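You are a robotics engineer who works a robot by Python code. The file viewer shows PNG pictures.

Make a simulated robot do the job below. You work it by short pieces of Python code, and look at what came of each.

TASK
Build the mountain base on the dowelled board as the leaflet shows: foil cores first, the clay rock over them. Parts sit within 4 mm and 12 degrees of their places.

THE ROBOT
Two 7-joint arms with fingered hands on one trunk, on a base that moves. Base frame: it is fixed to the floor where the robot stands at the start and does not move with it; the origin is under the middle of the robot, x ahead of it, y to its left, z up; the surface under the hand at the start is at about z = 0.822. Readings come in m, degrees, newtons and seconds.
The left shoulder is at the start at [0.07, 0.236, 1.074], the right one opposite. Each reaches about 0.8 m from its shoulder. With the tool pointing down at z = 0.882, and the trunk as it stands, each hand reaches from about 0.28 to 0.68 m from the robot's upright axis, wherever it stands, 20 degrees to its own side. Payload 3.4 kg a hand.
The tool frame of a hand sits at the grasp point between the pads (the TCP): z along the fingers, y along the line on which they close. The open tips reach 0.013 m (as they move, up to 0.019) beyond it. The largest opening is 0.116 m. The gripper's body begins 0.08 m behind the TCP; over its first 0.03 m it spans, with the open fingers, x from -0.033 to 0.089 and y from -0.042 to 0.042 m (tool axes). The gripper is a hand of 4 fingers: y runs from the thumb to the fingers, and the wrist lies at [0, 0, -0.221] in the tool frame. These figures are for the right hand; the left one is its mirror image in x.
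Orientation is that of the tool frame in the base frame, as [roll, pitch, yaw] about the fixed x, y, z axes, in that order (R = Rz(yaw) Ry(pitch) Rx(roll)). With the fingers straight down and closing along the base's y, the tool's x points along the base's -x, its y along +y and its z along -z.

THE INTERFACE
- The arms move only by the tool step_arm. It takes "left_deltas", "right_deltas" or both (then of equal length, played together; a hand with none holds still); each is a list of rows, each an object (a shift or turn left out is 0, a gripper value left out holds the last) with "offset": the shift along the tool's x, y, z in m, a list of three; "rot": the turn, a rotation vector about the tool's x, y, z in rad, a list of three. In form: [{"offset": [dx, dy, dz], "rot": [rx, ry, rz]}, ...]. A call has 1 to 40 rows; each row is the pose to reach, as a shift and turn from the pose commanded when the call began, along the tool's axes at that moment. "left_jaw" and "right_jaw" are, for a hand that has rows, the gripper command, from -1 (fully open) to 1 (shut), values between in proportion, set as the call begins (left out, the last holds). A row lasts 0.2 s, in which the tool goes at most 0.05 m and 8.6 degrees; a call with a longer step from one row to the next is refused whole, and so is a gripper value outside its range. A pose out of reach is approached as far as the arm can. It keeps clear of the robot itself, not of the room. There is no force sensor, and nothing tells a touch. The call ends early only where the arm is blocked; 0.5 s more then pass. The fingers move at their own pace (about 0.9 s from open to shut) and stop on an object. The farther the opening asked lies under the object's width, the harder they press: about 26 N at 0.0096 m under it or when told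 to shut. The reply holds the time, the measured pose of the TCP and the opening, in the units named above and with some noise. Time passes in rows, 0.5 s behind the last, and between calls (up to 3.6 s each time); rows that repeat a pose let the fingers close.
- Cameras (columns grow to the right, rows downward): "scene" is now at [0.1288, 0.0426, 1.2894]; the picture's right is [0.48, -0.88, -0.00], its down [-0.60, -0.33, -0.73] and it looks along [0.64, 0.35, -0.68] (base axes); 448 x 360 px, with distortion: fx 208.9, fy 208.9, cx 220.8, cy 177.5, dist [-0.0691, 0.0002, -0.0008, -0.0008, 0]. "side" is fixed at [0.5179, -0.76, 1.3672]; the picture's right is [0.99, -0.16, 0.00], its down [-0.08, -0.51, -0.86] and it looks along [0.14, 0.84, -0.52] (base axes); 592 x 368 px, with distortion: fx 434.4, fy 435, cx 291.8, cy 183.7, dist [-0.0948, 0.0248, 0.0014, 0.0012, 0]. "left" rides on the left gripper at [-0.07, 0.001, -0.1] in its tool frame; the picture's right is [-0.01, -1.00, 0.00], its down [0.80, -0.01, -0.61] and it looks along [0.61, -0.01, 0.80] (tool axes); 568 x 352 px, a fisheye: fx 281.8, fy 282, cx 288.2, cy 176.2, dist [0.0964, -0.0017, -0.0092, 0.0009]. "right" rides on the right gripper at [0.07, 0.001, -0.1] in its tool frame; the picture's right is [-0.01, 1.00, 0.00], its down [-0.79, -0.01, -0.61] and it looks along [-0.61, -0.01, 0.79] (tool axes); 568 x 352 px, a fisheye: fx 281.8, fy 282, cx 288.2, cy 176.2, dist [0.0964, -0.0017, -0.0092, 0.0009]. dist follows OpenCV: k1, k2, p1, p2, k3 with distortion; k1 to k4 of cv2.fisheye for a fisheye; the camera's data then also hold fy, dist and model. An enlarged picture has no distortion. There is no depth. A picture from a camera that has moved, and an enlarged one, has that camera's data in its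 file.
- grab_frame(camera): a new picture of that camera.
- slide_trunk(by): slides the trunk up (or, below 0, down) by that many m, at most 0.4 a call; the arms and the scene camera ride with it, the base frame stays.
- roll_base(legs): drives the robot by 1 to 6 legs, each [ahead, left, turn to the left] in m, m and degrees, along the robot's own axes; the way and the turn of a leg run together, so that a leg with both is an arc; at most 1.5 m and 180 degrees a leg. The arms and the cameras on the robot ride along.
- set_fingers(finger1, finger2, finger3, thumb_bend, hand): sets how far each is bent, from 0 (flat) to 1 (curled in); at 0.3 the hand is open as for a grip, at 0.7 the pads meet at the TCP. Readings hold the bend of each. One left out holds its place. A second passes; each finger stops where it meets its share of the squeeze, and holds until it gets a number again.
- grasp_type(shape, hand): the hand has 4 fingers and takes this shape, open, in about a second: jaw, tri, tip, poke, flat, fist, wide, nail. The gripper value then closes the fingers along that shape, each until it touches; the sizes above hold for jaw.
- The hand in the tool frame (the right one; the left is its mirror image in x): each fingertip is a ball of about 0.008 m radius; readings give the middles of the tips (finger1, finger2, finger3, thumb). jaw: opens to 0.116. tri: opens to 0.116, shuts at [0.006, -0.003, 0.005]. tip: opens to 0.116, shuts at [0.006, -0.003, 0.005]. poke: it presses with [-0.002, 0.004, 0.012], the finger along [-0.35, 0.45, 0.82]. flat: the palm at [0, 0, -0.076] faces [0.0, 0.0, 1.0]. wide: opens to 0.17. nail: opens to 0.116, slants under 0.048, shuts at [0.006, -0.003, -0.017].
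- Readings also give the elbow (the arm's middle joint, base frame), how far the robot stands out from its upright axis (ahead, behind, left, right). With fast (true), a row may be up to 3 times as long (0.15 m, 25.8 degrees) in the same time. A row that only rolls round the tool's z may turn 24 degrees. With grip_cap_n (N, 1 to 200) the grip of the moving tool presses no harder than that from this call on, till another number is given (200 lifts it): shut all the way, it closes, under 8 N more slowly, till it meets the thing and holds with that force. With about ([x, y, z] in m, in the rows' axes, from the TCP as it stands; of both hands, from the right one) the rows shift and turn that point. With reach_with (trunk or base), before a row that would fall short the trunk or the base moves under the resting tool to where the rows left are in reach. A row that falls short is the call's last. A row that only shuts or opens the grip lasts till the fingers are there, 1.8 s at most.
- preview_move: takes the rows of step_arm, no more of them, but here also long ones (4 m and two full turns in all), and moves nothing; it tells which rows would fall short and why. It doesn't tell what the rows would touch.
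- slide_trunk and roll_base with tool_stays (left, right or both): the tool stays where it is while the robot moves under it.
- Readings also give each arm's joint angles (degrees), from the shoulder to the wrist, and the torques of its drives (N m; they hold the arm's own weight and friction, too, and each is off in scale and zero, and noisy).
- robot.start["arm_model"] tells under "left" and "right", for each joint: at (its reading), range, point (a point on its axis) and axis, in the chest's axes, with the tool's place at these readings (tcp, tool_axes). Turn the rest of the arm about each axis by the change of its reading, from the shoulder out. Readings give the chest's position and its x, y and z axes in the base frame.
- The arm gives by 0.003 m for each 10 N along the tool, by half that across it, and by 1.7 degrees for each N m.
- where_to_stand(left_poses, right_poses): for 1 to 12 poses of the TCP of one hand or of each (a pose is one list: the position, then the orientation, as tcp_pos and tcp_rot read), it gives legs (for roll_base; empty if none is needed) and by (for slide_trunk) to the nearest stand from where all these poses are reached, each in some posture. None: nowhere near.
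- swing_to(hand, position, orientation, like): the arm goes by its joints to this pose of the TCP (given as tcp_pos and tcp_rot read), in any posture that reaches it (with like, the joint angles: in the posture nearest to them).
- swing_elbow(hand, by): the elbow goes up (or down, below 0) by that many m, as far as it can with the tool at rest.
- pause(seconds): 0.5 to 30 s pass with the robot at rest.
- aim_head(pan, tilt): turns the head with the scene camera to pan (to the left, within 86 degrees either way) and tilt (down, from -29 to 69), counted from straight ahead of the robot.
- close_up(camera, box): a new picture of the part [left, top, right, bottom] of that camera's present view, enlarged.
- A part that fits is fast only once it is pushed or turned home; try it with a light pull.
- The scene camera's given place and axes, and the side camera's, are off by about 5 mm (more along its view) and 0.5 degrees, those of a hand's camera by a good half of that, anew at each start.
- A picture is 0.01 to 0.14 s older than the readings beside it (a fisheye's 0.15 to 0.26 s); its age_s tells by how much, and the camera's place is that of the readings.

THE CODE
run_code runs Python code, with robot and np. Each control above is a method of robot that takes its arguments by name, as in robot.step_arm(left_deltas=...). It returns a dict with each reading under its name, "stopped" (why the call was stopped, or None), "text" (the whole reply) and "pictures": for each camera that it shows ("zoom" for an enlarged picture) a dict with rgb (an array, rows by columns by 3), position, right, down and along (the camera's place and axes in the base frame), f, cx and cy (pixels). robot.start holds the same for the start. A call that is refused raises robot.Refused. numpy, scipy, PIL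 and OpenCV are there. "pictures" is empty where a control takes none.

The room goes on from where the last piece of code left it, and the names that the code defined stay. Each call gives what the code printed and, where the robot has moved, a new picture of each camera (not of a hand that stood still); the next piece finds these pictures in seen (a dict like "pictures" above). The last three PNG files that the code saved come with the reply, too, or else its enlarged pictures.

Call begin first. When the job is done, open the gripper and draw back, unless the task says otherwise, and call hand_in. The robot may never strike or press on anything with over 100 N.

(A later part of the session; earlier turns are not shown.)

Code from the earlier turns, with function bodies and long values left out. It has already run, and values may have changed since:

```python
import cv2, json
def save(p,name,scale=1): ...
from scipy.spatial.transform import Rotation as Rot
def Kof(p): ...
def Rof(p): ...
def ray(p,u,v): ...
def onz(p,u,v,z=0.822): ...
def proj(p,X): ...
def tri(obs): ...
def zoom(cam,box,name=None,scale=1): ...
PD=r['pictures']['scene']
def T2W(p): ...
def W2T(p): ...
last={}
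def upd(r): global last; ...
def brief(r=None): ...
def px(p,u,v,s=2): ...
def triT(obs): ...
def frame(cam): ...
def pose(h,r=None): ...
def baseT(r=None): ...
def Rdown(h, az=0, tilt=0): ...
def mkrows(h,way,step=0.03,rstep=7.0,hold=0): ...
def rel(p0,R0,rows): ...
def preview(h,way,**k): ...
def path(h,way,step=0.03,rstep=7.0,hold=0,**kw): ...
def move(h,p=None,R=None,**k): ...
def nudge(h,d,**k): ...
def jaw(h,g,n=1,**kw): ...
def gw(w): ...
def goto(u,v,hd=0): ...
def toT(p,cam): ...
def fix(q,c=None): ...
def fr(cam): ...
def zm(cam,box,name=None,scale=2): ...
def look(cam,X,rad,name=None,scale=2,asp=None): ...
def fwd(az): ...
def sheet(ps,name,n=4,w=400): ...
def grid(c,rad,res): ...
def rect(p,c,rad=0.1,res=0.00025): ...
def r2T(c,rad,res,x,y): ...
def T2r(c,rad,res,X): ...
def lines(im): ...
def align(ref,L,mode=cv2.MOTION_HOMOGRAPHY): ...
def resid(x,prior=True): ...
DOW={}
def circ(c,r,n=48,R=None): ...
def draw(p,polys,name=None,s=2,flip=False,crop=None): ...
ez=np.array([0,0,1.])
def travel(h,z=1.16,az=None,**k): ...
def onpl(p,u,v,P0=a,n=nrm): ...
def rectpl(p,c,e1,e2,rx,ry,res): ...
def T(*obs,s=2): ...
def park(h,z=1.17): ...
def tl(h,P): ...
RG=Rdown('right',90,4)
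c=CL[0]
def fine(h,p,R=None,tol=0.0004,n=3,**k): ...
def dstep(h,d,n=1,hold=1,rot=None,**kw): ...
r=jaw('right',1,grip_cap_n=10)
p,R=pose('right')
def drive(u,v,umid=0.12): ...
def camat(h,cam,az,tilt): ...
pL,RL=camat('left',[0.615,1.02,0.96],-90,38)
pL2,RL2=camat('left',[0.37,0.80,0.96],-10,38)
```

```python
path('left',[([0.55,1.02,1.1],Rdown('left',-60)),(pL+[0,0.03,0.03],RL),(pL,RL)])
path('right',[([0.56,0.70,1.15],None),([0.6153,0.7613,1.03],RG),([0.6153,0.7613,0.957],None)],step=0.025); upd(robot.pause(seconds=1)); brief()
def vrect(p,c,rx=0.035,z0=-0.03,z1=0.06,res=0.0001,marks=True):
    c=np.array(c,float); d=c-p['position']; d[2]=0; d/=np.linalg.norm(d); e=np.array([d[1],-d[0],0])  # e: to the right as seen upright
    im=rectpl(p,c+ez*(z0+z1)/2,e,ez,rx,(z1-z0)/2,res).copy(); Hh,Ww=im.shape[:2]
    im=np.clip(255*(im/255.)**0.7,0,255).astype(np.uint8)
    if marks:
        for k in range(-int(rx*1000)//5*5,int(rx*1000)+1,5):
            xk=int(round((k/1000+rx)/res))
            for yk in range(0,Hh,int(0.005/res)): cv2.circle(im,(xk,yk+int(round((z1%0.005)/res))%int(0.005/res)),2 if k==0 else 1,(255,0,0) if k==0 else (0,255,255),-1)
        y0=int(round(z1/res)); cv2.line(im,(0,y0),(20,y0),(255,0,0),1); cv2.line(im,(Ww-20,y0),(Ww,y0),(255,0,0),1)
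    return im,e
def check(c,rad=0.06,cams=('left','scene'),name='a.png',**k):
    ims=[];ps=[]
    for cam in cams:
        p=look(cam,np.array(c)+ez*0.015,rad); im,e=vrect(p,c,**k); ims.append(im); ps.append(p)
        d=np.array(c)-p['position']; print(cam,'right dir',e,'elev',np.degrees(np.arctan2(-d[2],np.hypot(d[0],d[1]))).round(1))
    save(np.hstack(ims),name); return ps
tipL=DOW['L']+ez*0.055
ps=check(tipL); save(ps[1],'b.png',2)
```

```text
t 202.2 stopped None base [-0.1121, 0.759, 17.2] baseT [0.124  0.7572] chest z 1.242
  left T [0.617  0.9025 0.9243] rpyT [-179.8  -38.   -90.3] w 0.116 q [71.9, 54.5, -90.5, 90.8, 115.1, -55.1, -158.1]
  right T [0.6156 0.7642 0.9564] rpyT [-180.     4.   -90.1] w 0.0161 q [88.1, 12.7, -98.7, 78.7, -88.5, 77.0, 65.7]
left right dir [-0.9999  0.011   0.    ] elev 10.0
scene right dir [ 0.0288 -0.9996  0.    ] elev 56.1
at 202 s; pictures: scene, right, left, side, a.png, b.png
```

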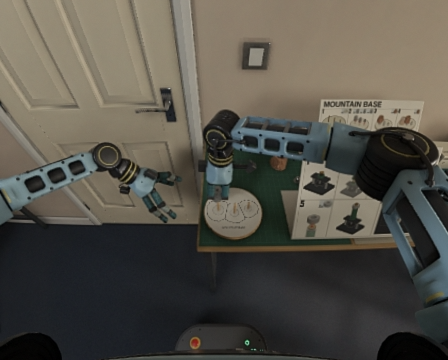

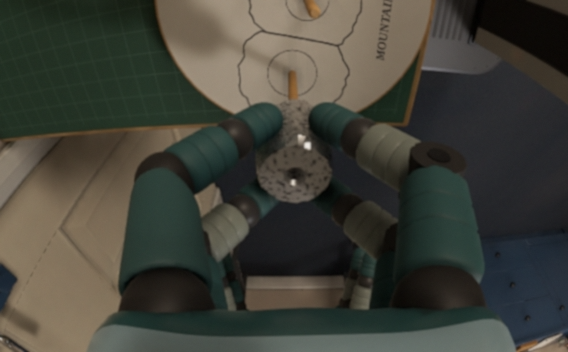

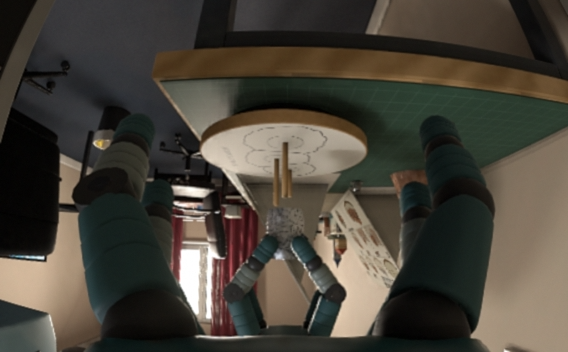

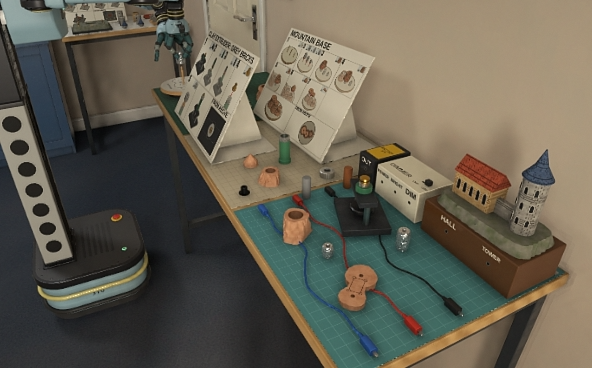

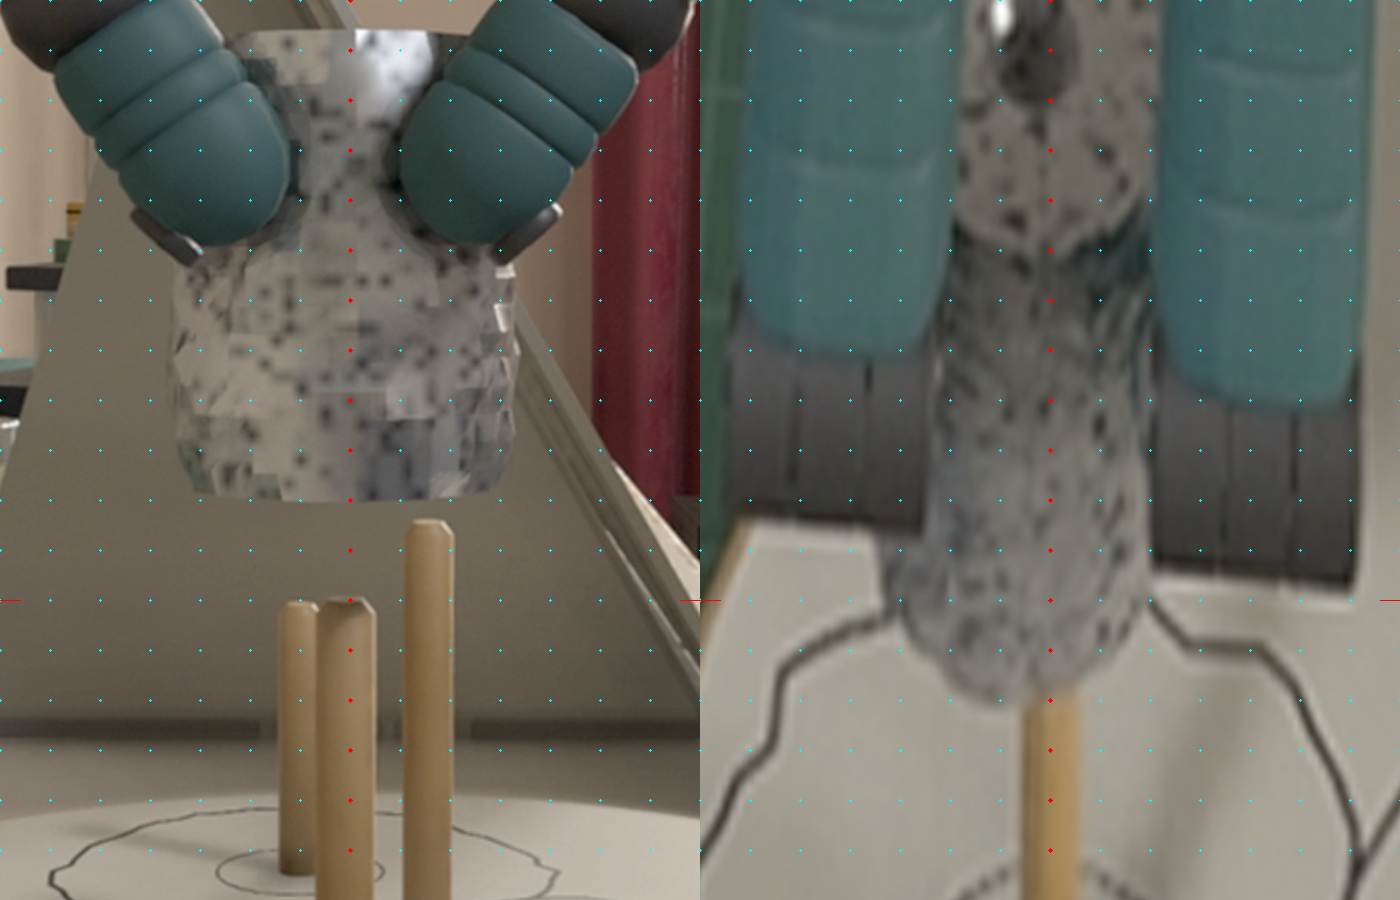

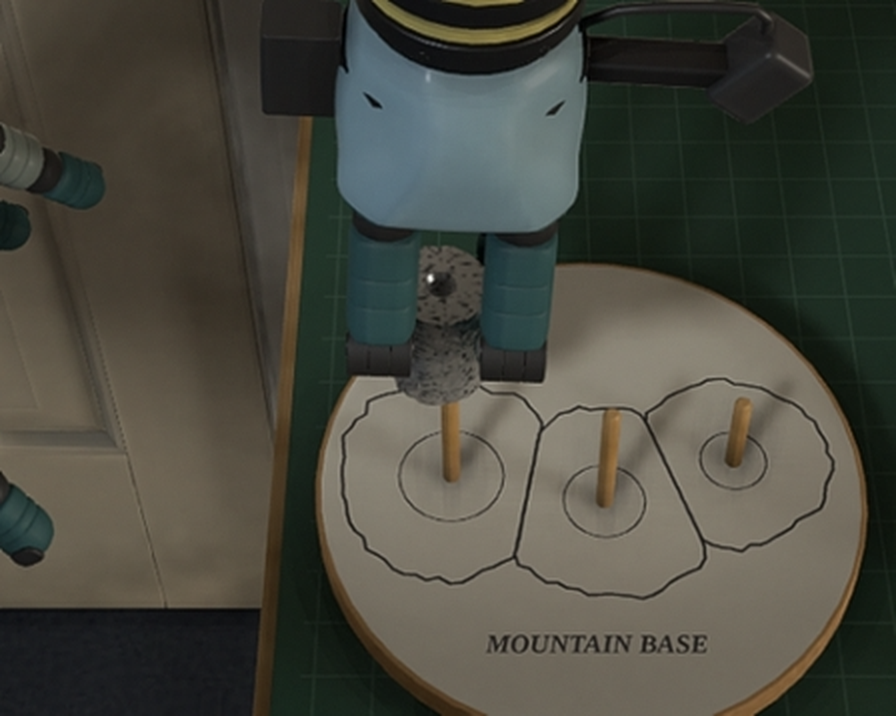

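```python
# rotate about u so that the foot swings toward -v
def adj(h,d,rot=(0,0,0),about=None,n=1,hold=1,**kw):
    p,R=pose(h); Rr=Rot.from_rotvec(np.radians(rot)).as_matrix()
    a=np.zeros(3) if about is None else np.array(about,float)   # offset from the TCP, table axes
    return dstep(h,np.array(d,float)+a-Rr@a,n=n,hold=hold,rot=np.array(rot,float),**kw)
print(adj('right',[0,-0.0027,-0.006],rot=(-2,0,0),about=[0,0,-0.035]))
def obs(target,az,dist=0.25,zc=0.955,tilt=36,h='left'):
    c=np.array(target,float)-fwd(az)*dist; c[2]=zc; return camat(h,c,az,tilt)
w=[obs(tipL,a,0.27) for a in(-70,-50,-35)]
print(preview('left',w))
path('left',w); upd(robot.pause(seconds=1)); brief()
ps=check(tipL)
```

```text
[ 0.0004 -0.0011 -0.0067]
every row is in reach
left fingertips at the last pose, as now bent (base frame): [[0.176, 0.899, 0.9], [0.205, 0.89, 0.923], [0.244, 1.016, 0.923], [0.214, 1.025, 0.9]]
t 207.8 stopped None base [-0.1121, 0.759, 17.2] baseT [0.124  0.7572] chest z 1.2403
  left T [0.4874 0.851  0.9157] rpyT [180.  -35.8 -34.8] w 0.116 q [59.0, 61.2, -96.6, 141.5, 23.0, -60.3, -30.2]
  right T [0.6159 0.763  0.9497] rpyT [179.9   1.9 -90. ] w 0.0152 q [88.0, 11.1, -99.6, 77.0, -88.9, 78.1, 65.7]
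left right dir [-0.5713 -0.8207  0.    ] elev 8.7
scene right dir [ 0.0292 -0.9996  0.    ] elev 56.0
at 208 s; pictures: scene, right, left, side, a.png
```

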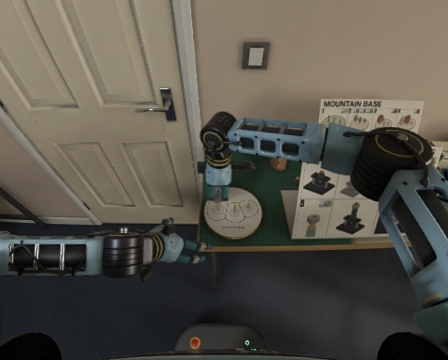

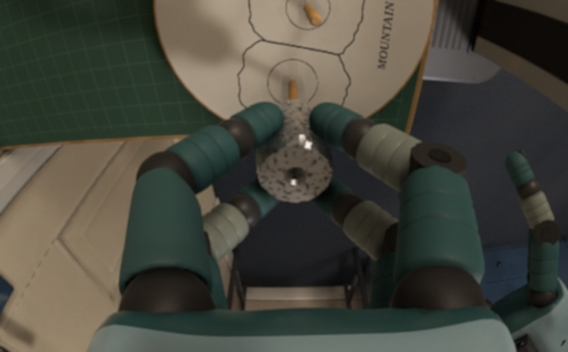

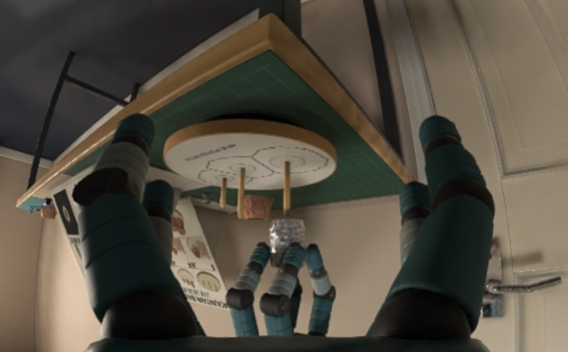

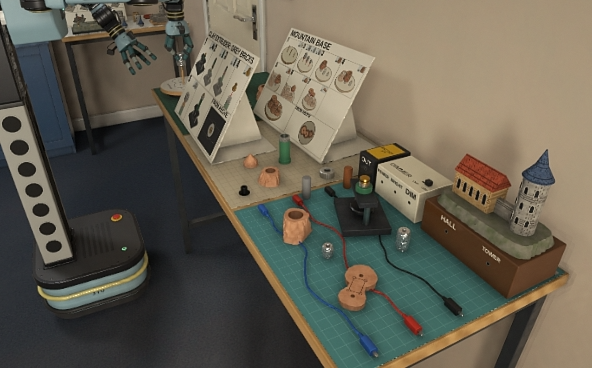

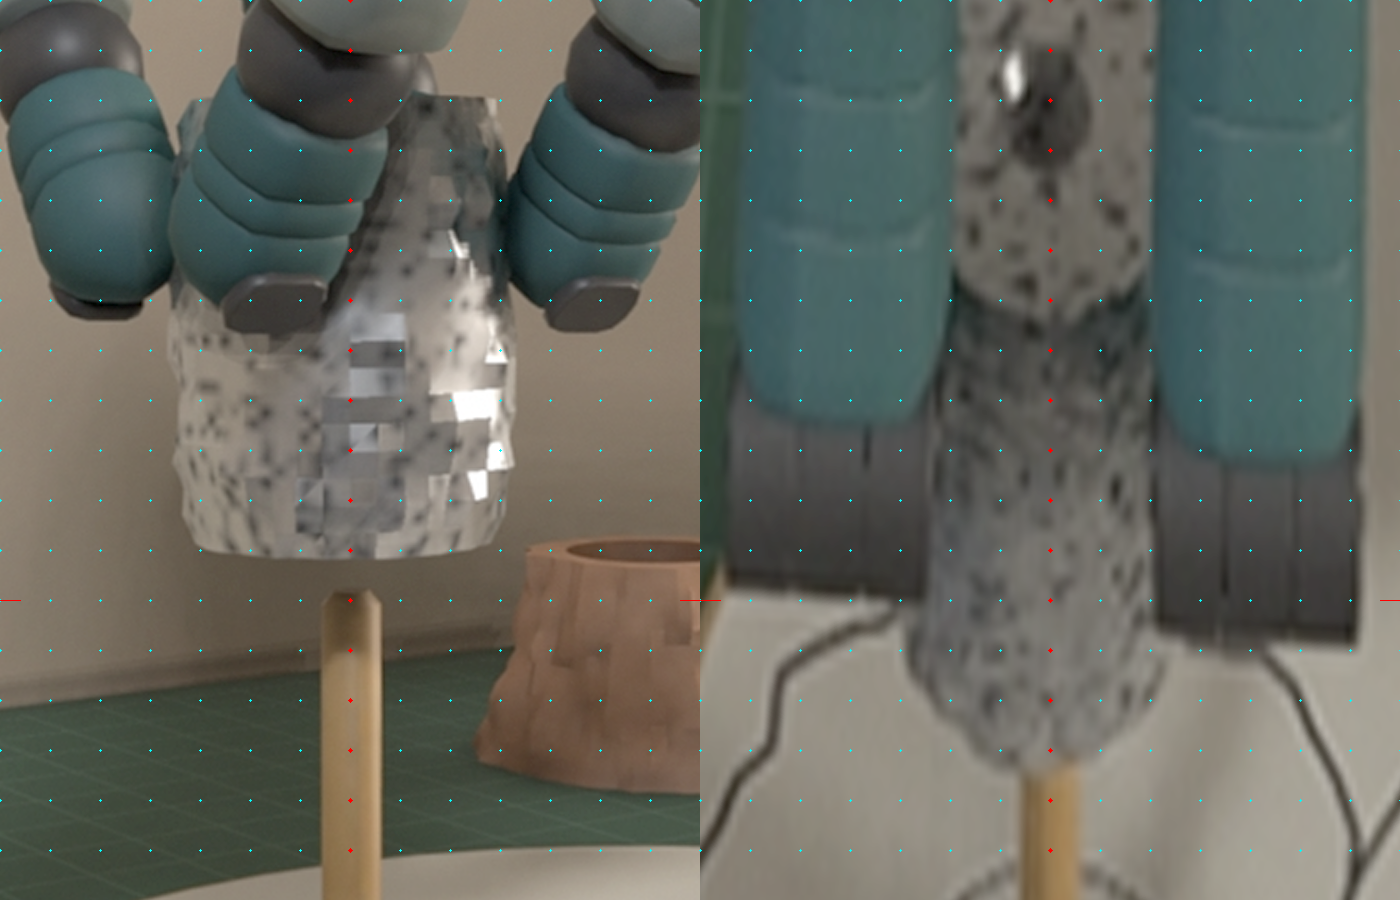

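```python
print(dstep('right',[0,-0.0008,0]))
print(dstep('right',[0,0,-0.016],n=8)); brief()
ps=check(tipL-ez*0.01)
```

```text
[-0.0007 -0.0013  0.0021]
[-0.001   0.0006 -0.0164]
t 211.3 stopped None base [-0.1121, 0.759, 17.2] baseT [0.124  0.7572] chest z 1.2403
  left T [0.4874 0.8511 0.9157] rpyT [180.  -35.8 -34.8] w 0.116 q [59.0, 61.2, -96.6, 141.5, 23.0, -60.3, -30.2]
  right T [0.6142 0.7622 0.9354] rpyT [179.8   1.9 -90.1] w 0.0159 q [86.5, 11.0, -100.5, 76.2, -89.9, 76.6, 65.4]
left right dir [-0.5715 -0.8206  0.    ] elev 10.7
scene right dir [ 0.0287 -0.9996  0.    ] elev 56.5
at 211 s; pictures: scene, right, side, a.png
```

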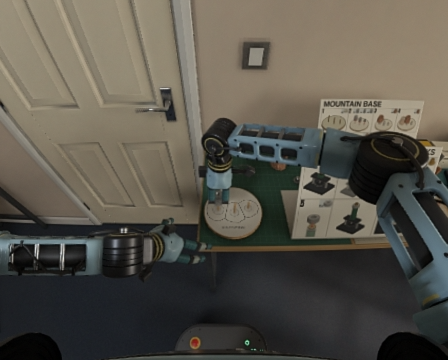

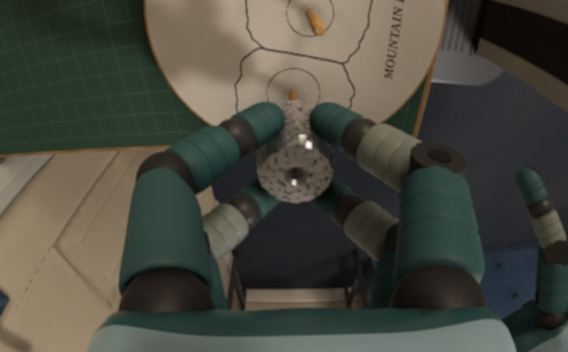

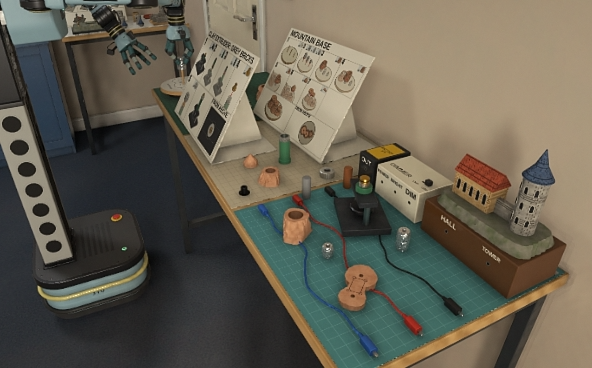

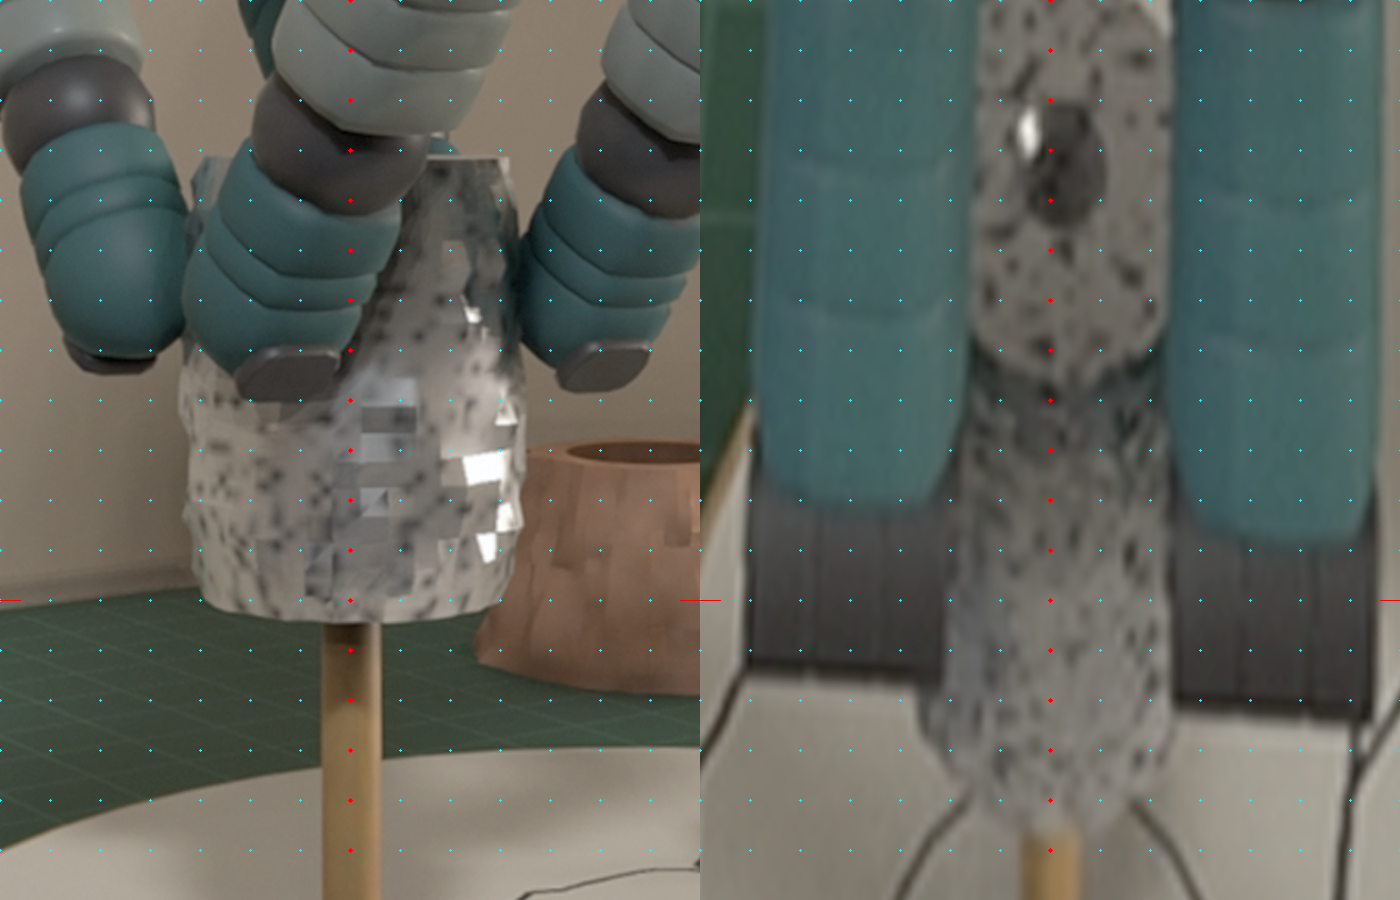

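```python
print(dstep('right',[0,0.0002,-0.0425],n=14)); brief()
ps=check(DOW['L'],z0=-0.02,z1=0.07)
```

```text
[ 0.001  -0.0008 -0.0441]
t 214.9 stopped None base [-0.1121, 0.759, 17.2] baseT [0.124  0.7572] chest z 1.2413
  left T [0.4874 0.8511 0.9157] rpyT [180.  -35.8 -34.8] w 0.116 q [58.9, 61.1, -96.7, 141.4, 22.8, -60.3, -30.1]
  right T [0.6152 0.7614 0.8913] rpyT [179.9   2.  -90. ] w 0.0159 q [83.0, 9.0, -103.9, 72.6, -91.4, 71.8, 64.3]
left right dir [-0.5715 -0.8206  0.    ] elev 19.5
scene right dir [ 0.0286 -0.9996  0.    ] elev 58.6
at 215 s; pictures: scene, right, side, a.png
```

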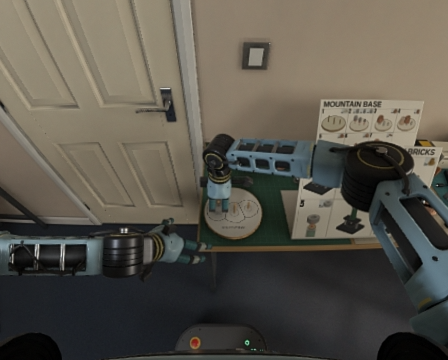

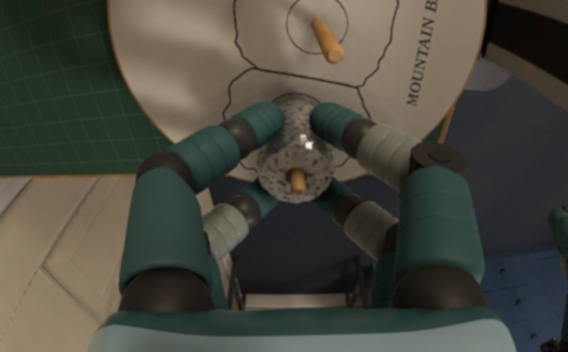

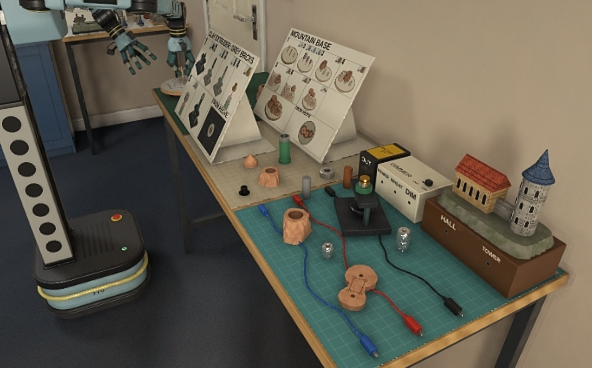

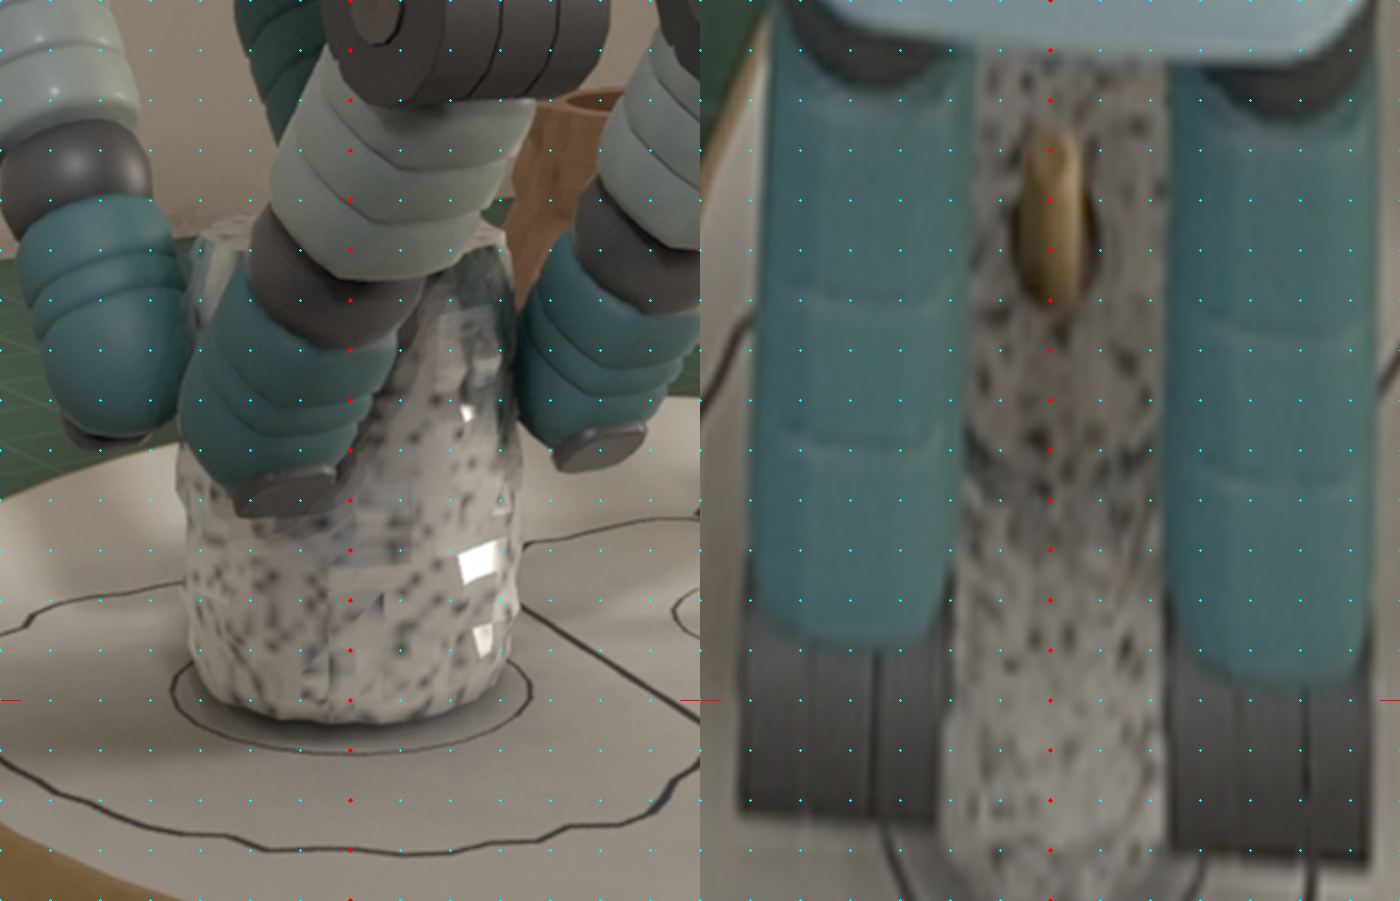

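```python
print(dstep('right',[0,0,-0.0032],n=3,hold=2))
p1=look('left',DOW['L']+ez*0.015,0.06); i1,_=vrect(p1,DOW['L'],z0=-0.02,z1=0.07)
jaw('right',gw(0.05),n=2)
print(dstep('right',[0,0,0.08],n=6)); brief()
p2=look('left',DOW['L']+ez*0.015,0.06); i2,_=vrect(p2,DOW['L'],z0=-0.02,z1=0.07)
save(np.hstack([i1,i2]),'a.png')
```

```text
[ 0.0003  0.0009 -0.0029]
[ 0.0003 -0.0004  0.0803]
t 219.6 stopped None base [-0.1121, 0.759, 17.2] baseT [0.124  0.7572] chest z 1.2413
  left T [0.4874 0.851  0.9157] rpyT [180.  -35.8 -34.8] w 0.116 q [58.9, 61.1, -96.7, 141.4, 22.8, -60.3, -30.1]
  right T [0.6161 0.7612 0.9686] rpyT [180.    2.  -89.9] w 0.0502 q [90.3, 11.8, -99.3, 78.2, -87.1, 79.2, 65.9]
at 220 s; pictures: scene, right, side, a.png
```

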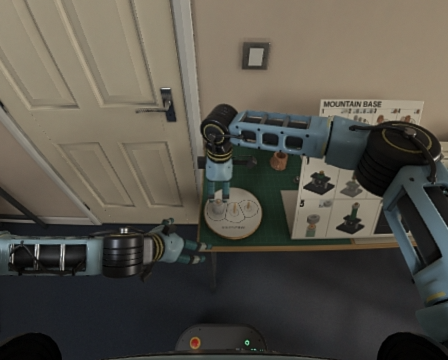

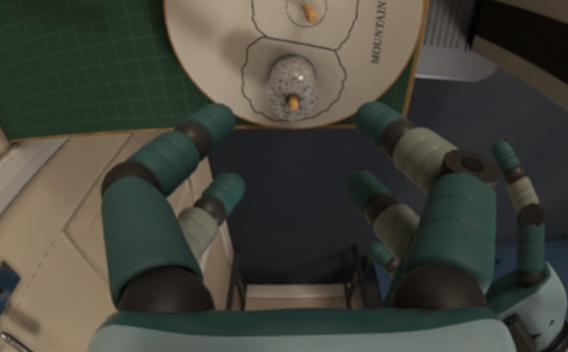

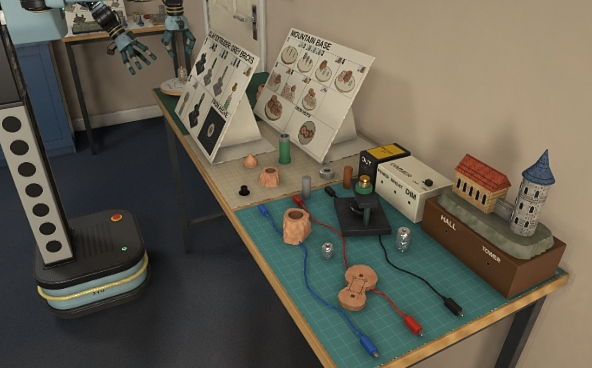

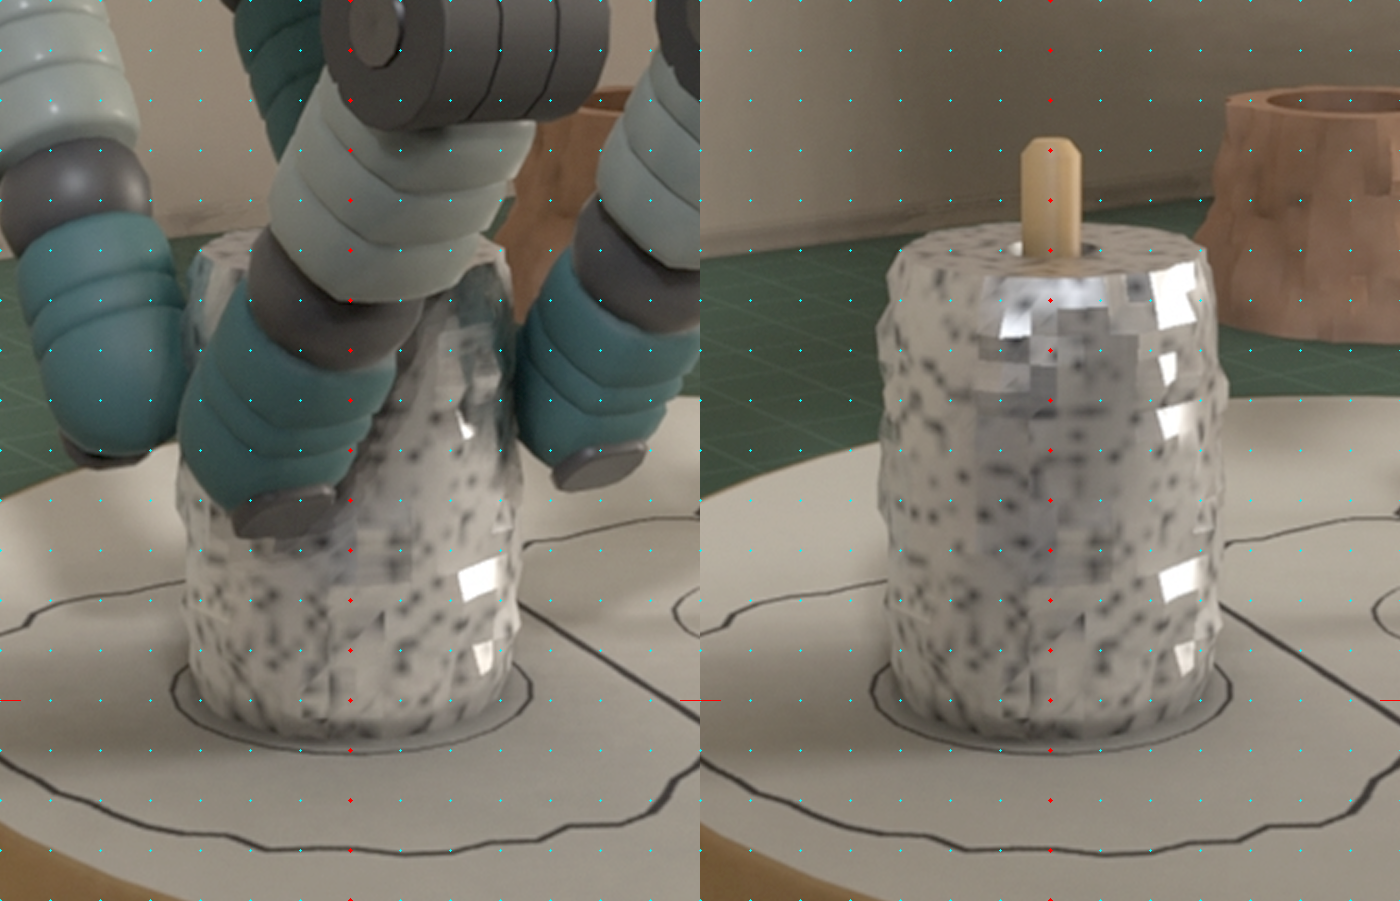

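```python
def unobs():
    b=baseT(); p,R=pose('left')
    return path('left',[(p+[0,0.04,0.06],None),([b[0]+0.38,b[1]+0.28,1.10],Rdown('left',-20)),([b[0]+0.34,b[1]+0.30,1.17],Rdown('left',0))])
unobs()
path('right',[([0.60,0.74,1.08],None),([0.50,0.60,1.16],Rdown('right',60))]); park('right')
drive(0.18,-0.22)
upd(robot.aim_head(pan=-15,tilt=50))
CM0=np.array([0.752,-0.391,0.85]); CS0=np.array([0.609,-0.344,0.84])
move('right',[0.70,-0.42,1.05],Rdown('right',55),right_jaw=-1); upd(robot.pause(seconds=1))
A1=look('right',[0.70,-0.37,0.84],0.14,'a.png'); A2=look('scene',[0.70,-0.37,0.84],0.14,'b.png')
```

```text
!! short/stop None err [ 0.0241 -0.1961 -0.2383] 49.525563096672165
time: 220.4
left_tcp_pos: [0.2032, 0.9687, 0.9317]
left_tcp_rot: [180.0, -35.8, -17.1]
left_width: 0.116
left_shape: jaw
left_bend: [0.3, 0.3, 0.3, 0.3]
left_fingertips: [[-0.0197, 0.0662, 0.0051], [0.0188, 0.0659, 0.0042], [0.0184, -0.0655, 0.0053], [-0.0183, -0.0661, 0.0054]]
left_joint angles: [6
t 233.0 stopped None base [0.2463, -0.1536, 17.6] baseT [ 0.1879 -0.2212] chest z 1.2368
  left T [ 0.5519 -0.1164  0.9319] rpyT [-179.9  -35.8  -34.6] w 0.116 q [61.3, 64.8, -95.2, 144.0, 27.4, -59.9, -32.5]
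  right T [ 0.5181 -0.517   1.171 ] rpyT [ 179.9   -0.3 -120.4] w 0.0503 q [114.0, 79.6, -82.7, 127.3, -66.7, 111.5, 82.8]
at 238 s; pictures: scene, right, left, side, a.png, b.png
```

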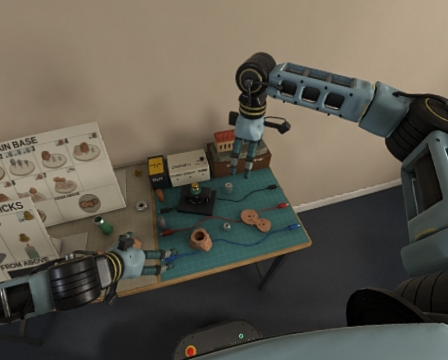

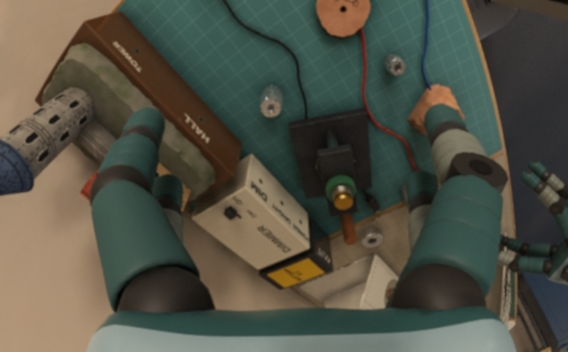

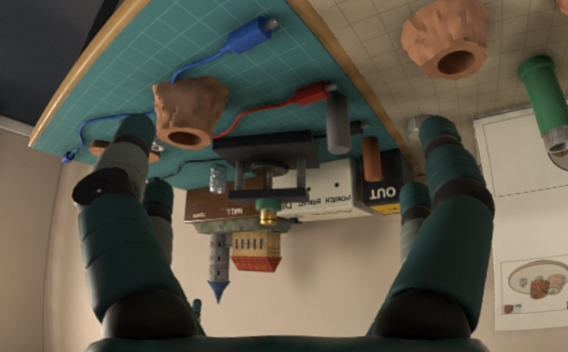

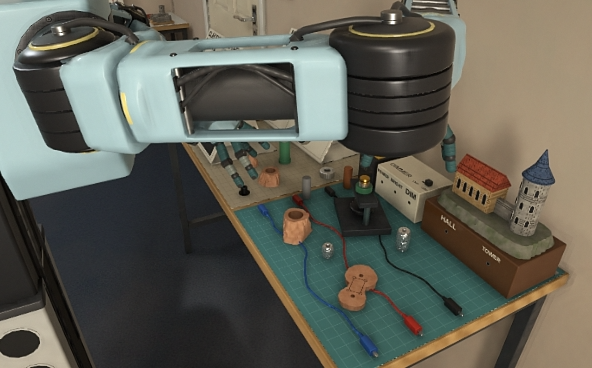

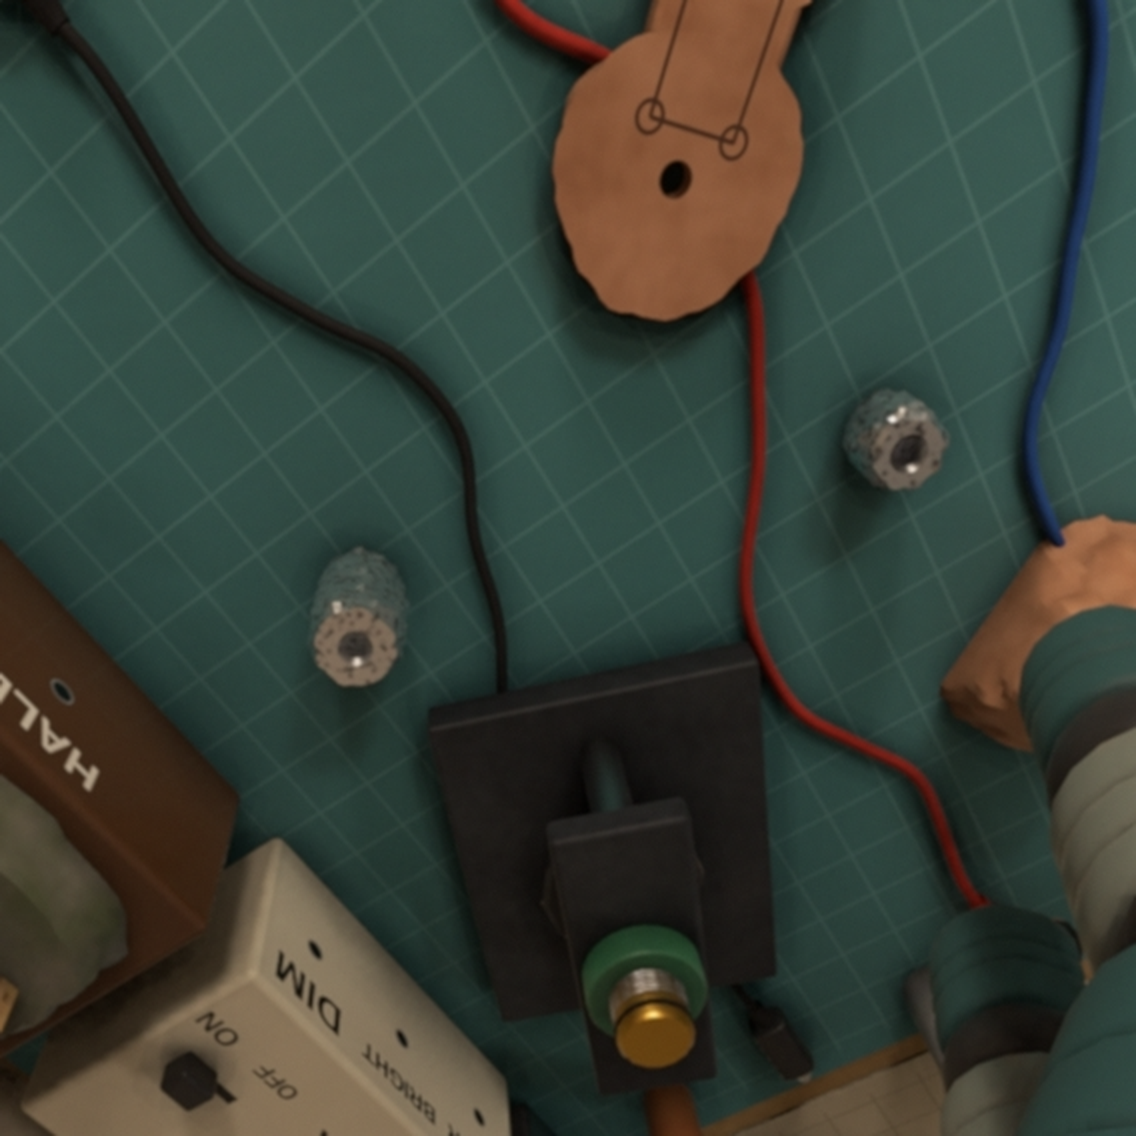

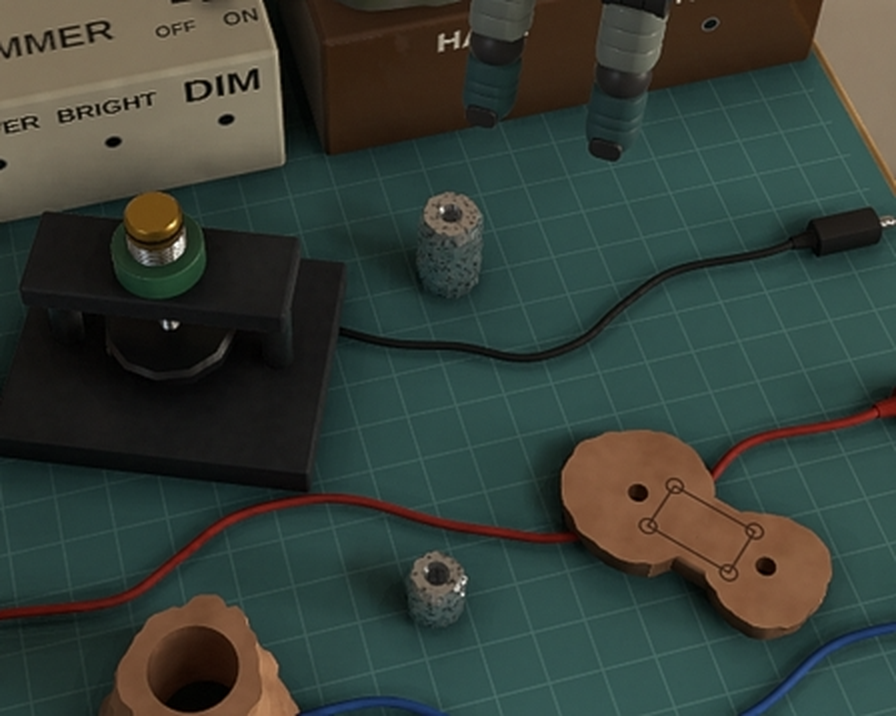

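```python
_path=path
def path(h,way,**k):
    if not _path(h,way,**k): raise RuntimeError('move fell short')
    return True
w=[([0.56,-0.11,0.98],Rdown('left',-25,15)),([0.56,-0.05,1.10],Rdown('left',0)),([0.53,0.06,1.17],None)]
print(preview('left',w))
path('left',w); park('right'); brief()
upd(robot.aim_head(pan=30,tilt=48))
p=fr('scene')
save(p,'a.png',2)
E1=look('scene',[0.6,0.3,0.92],0.3,'b.png')
```

```text
every row is in reach
left fingertips at the last pose, as now bent (base frame): [[0.488, 0.151, 1.164], [0.524, 0.163, 1.164], [0.484, 0.289, 1.164], [0.448, 0.277, 1.164]]
t 244.0 stopped None base [0.2463, -0.1536, 17.6] baseT [ 0.1879 -0.2212] chest z 1.244
  left T [0.5304 0.0599 1.1682] rpyT [179.9  -0.2   0. ] w 0.116 q [89.1, 74.3, -58.8, 126.4, 108.8, -113.9, -34.1]
  right T [ 0.5195 -0.52    1.1707] rpyT [ 179.6    0.  -120.2] w 0.1148 q [110.8, 80.6, -80.9, 127.6, -68.0, 110.9, 81.6]
at 246 s; pictures: scene, right, left, side, a.png, b.png
```

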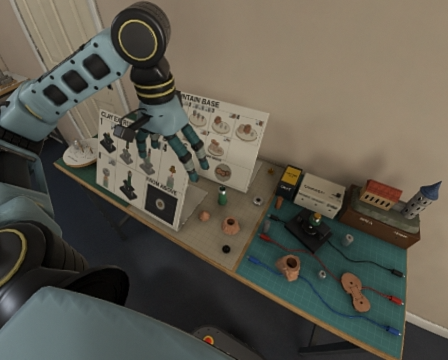

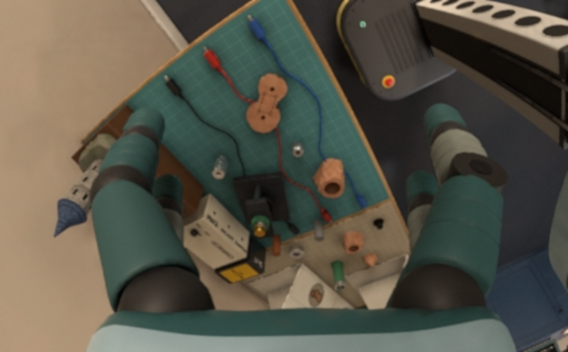

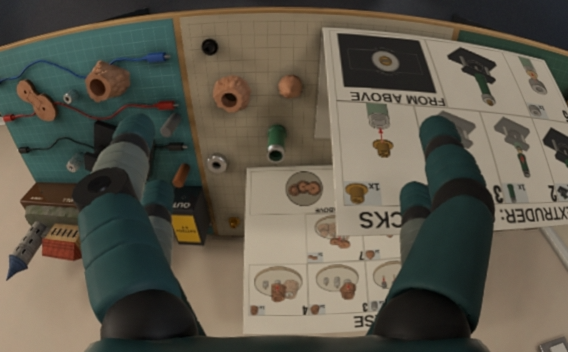

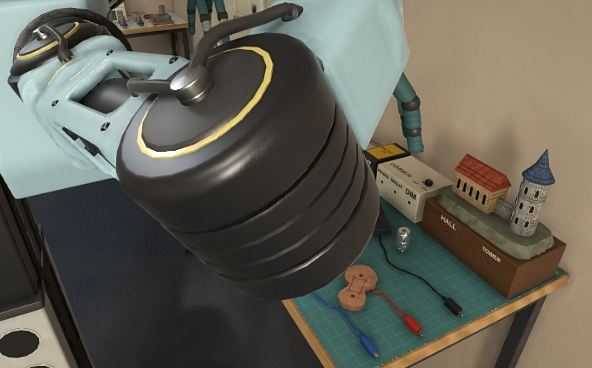

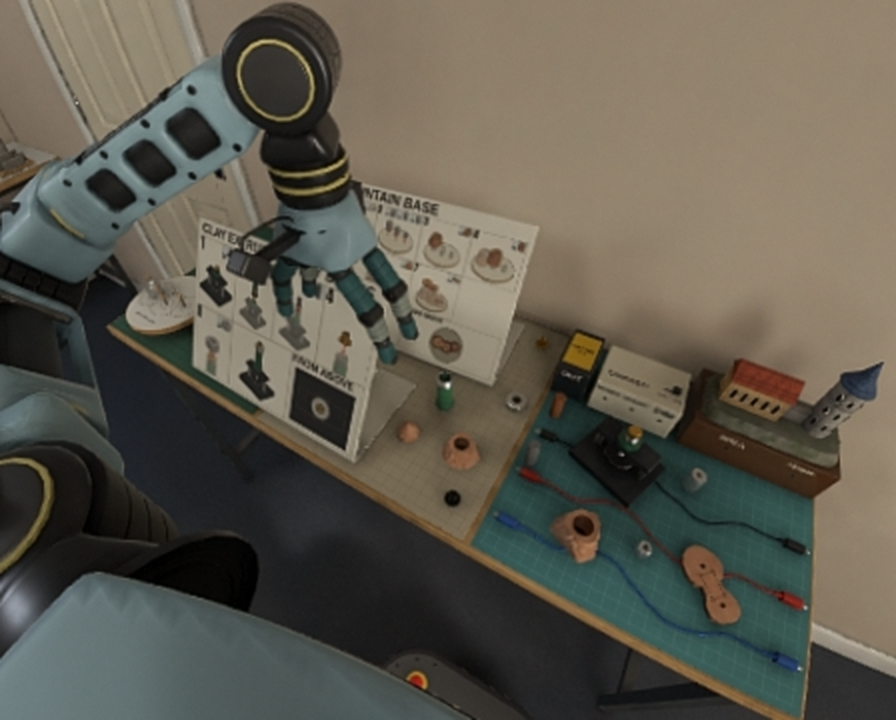

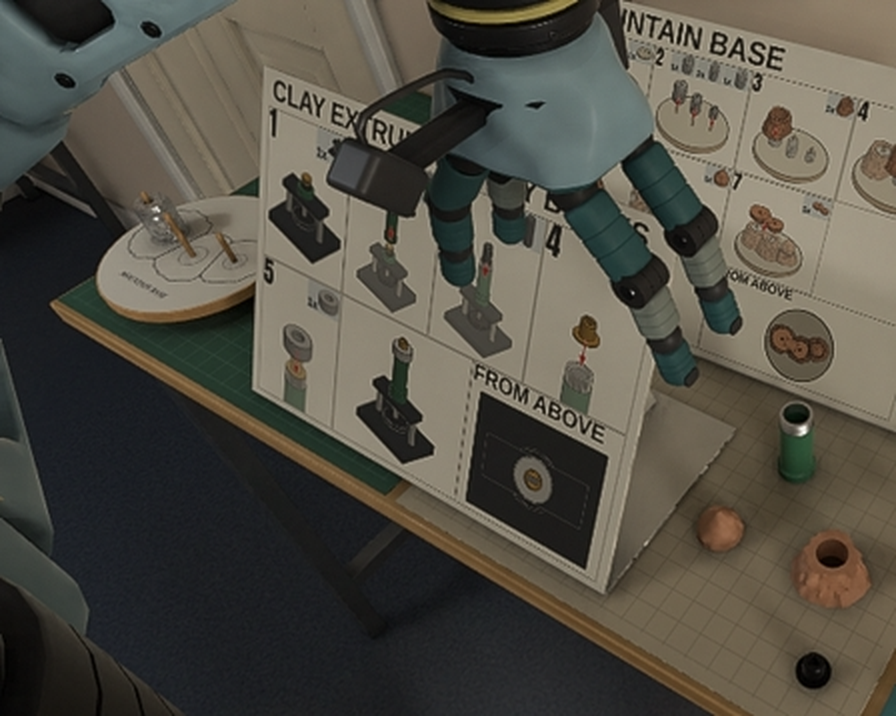

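```python
PDt=toT(PD,'scene')
print('then',onz(*px(PDt,143,277)),onz(*px(PDt,376,282)),onz(*px(PDt,78,85),1.072))
print('now ',onz(*px(E1,253,388)),onz(*px(E1,603,592)),onz(*px(E1,265,67),1.072))
CM=T((A1,355,647),(A2,450,213)); CS=T((A1,907,452),(A2,437,573)); print('M',CM,'S',CS)
print('M dia',np.linalg.norm(onz(*px(A1,310,610),0.845)-onz(*px(A1,408,610),0.845)),'S dia',np.linalg.norm(onz(*px(A2,405,592),0.835)-onz(*px(A2,467,592),0.835)))
print('plate hole',T((A1,676,179),(A2,638,492)), 'hole2',onz(*px(A2,766,566),0.834))
print('stand corners',T((A1,430,713),(A2,346,264)),T((A1,755,650),(A2,309,470)),'bar',T((A1,549,826),(A2,299,238)),T((A1,686,803),(A2,290,318)))
print('castle box',onz(*px(A2,330,153)),onz(*px(A2,812,58)))
print('rockM top',onz(*px(A2,193,668),0.87))
```

```text
then [0.5274 0.5384 0.822 ] [0.5248 0.1141 0.822 ] [0.7046 0.556  1.072 ]
now  [0.5262 0.5373 0.822 ] [0.5226 0.1139 0.822 ] [0.6851 0.5534 1.072 ]
M (array([ 0.75  , -0.3867,  0.8622]), array([0.7, 0.7])) S (array([ 0.6081, -0.3406,  0.8449]), array([0.3, 0.3]))
M dia 0.027159913654798546 S dia 0.022286399693518248
plate hole (array([ 0.6268, -0.4248,  0.8319]), array([0.5, 0.5])) hole2 [ 0.5852 -0.4582  0.834 ]
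stand corners (array([ 0.7551, -0.3459,  0.8333]), array([2.8, 2.8])) (array([ 0.6646, -0.3082,  0.8357]), array([1.9, 1.9])) bar (array([ 0.7325, -0.3224,  0.888 ]), array([2.2, 2.2])) (array([ 0.6973, -0.3099,  0.8905]), array([0.7, 0.7]))
castle box [ 0.827  -0.3545  0.822 ] [ 0.8242 -0.582   0.822 ]
rockM top [ 0.584  -0.2493  0.87  ]
at 246 s; pictures: none, as the robot has not moved
```

```python
RG=Rdown('right',70); cm=np.array([0.750,-0.3867,0.8655])
ph=cm-0.019*fwd(70); 
path('right',[([0.66,-0.45,1.08],RG),([ph[0],ph[1],1.0],None),([ph[0],ph[1],0.915],None)],step=0.025,right_jaw=gw(0.046)); upd(robot.pause(seconds=1)); brief()
upd(robot.aim_head(pan=-15,tilt=50))
A1=look('right',cm,0.035); draw(A1,[circ(cm,0.0115),circ(cm,0.0046),circ([cm[0],cm[1],0.822],0.0115)],'a.png')
```

```text
t 250.5 stopped None base [0.2463, -0.1536, 17.6] baseT [ 0.1879 -0.2212] chest z 1.2432
  left T [0.5314 0.0607 1.1686] rpyT [179.9  -0.2   0. ] w 0.116 q [89.3, 74.4, -58.5, 126.5, 109.1, -114.2, -33.9]
  right T [ 0.7419 -0.4048  0.9146] rpyT [-180.    -0.1 -110. ] w 0.0459 q [82.4, 32.3, -97.5, 72.8, -93.0, 77.0, 61.4]
at 252 s; pictures: scene, right, side, a.png
```

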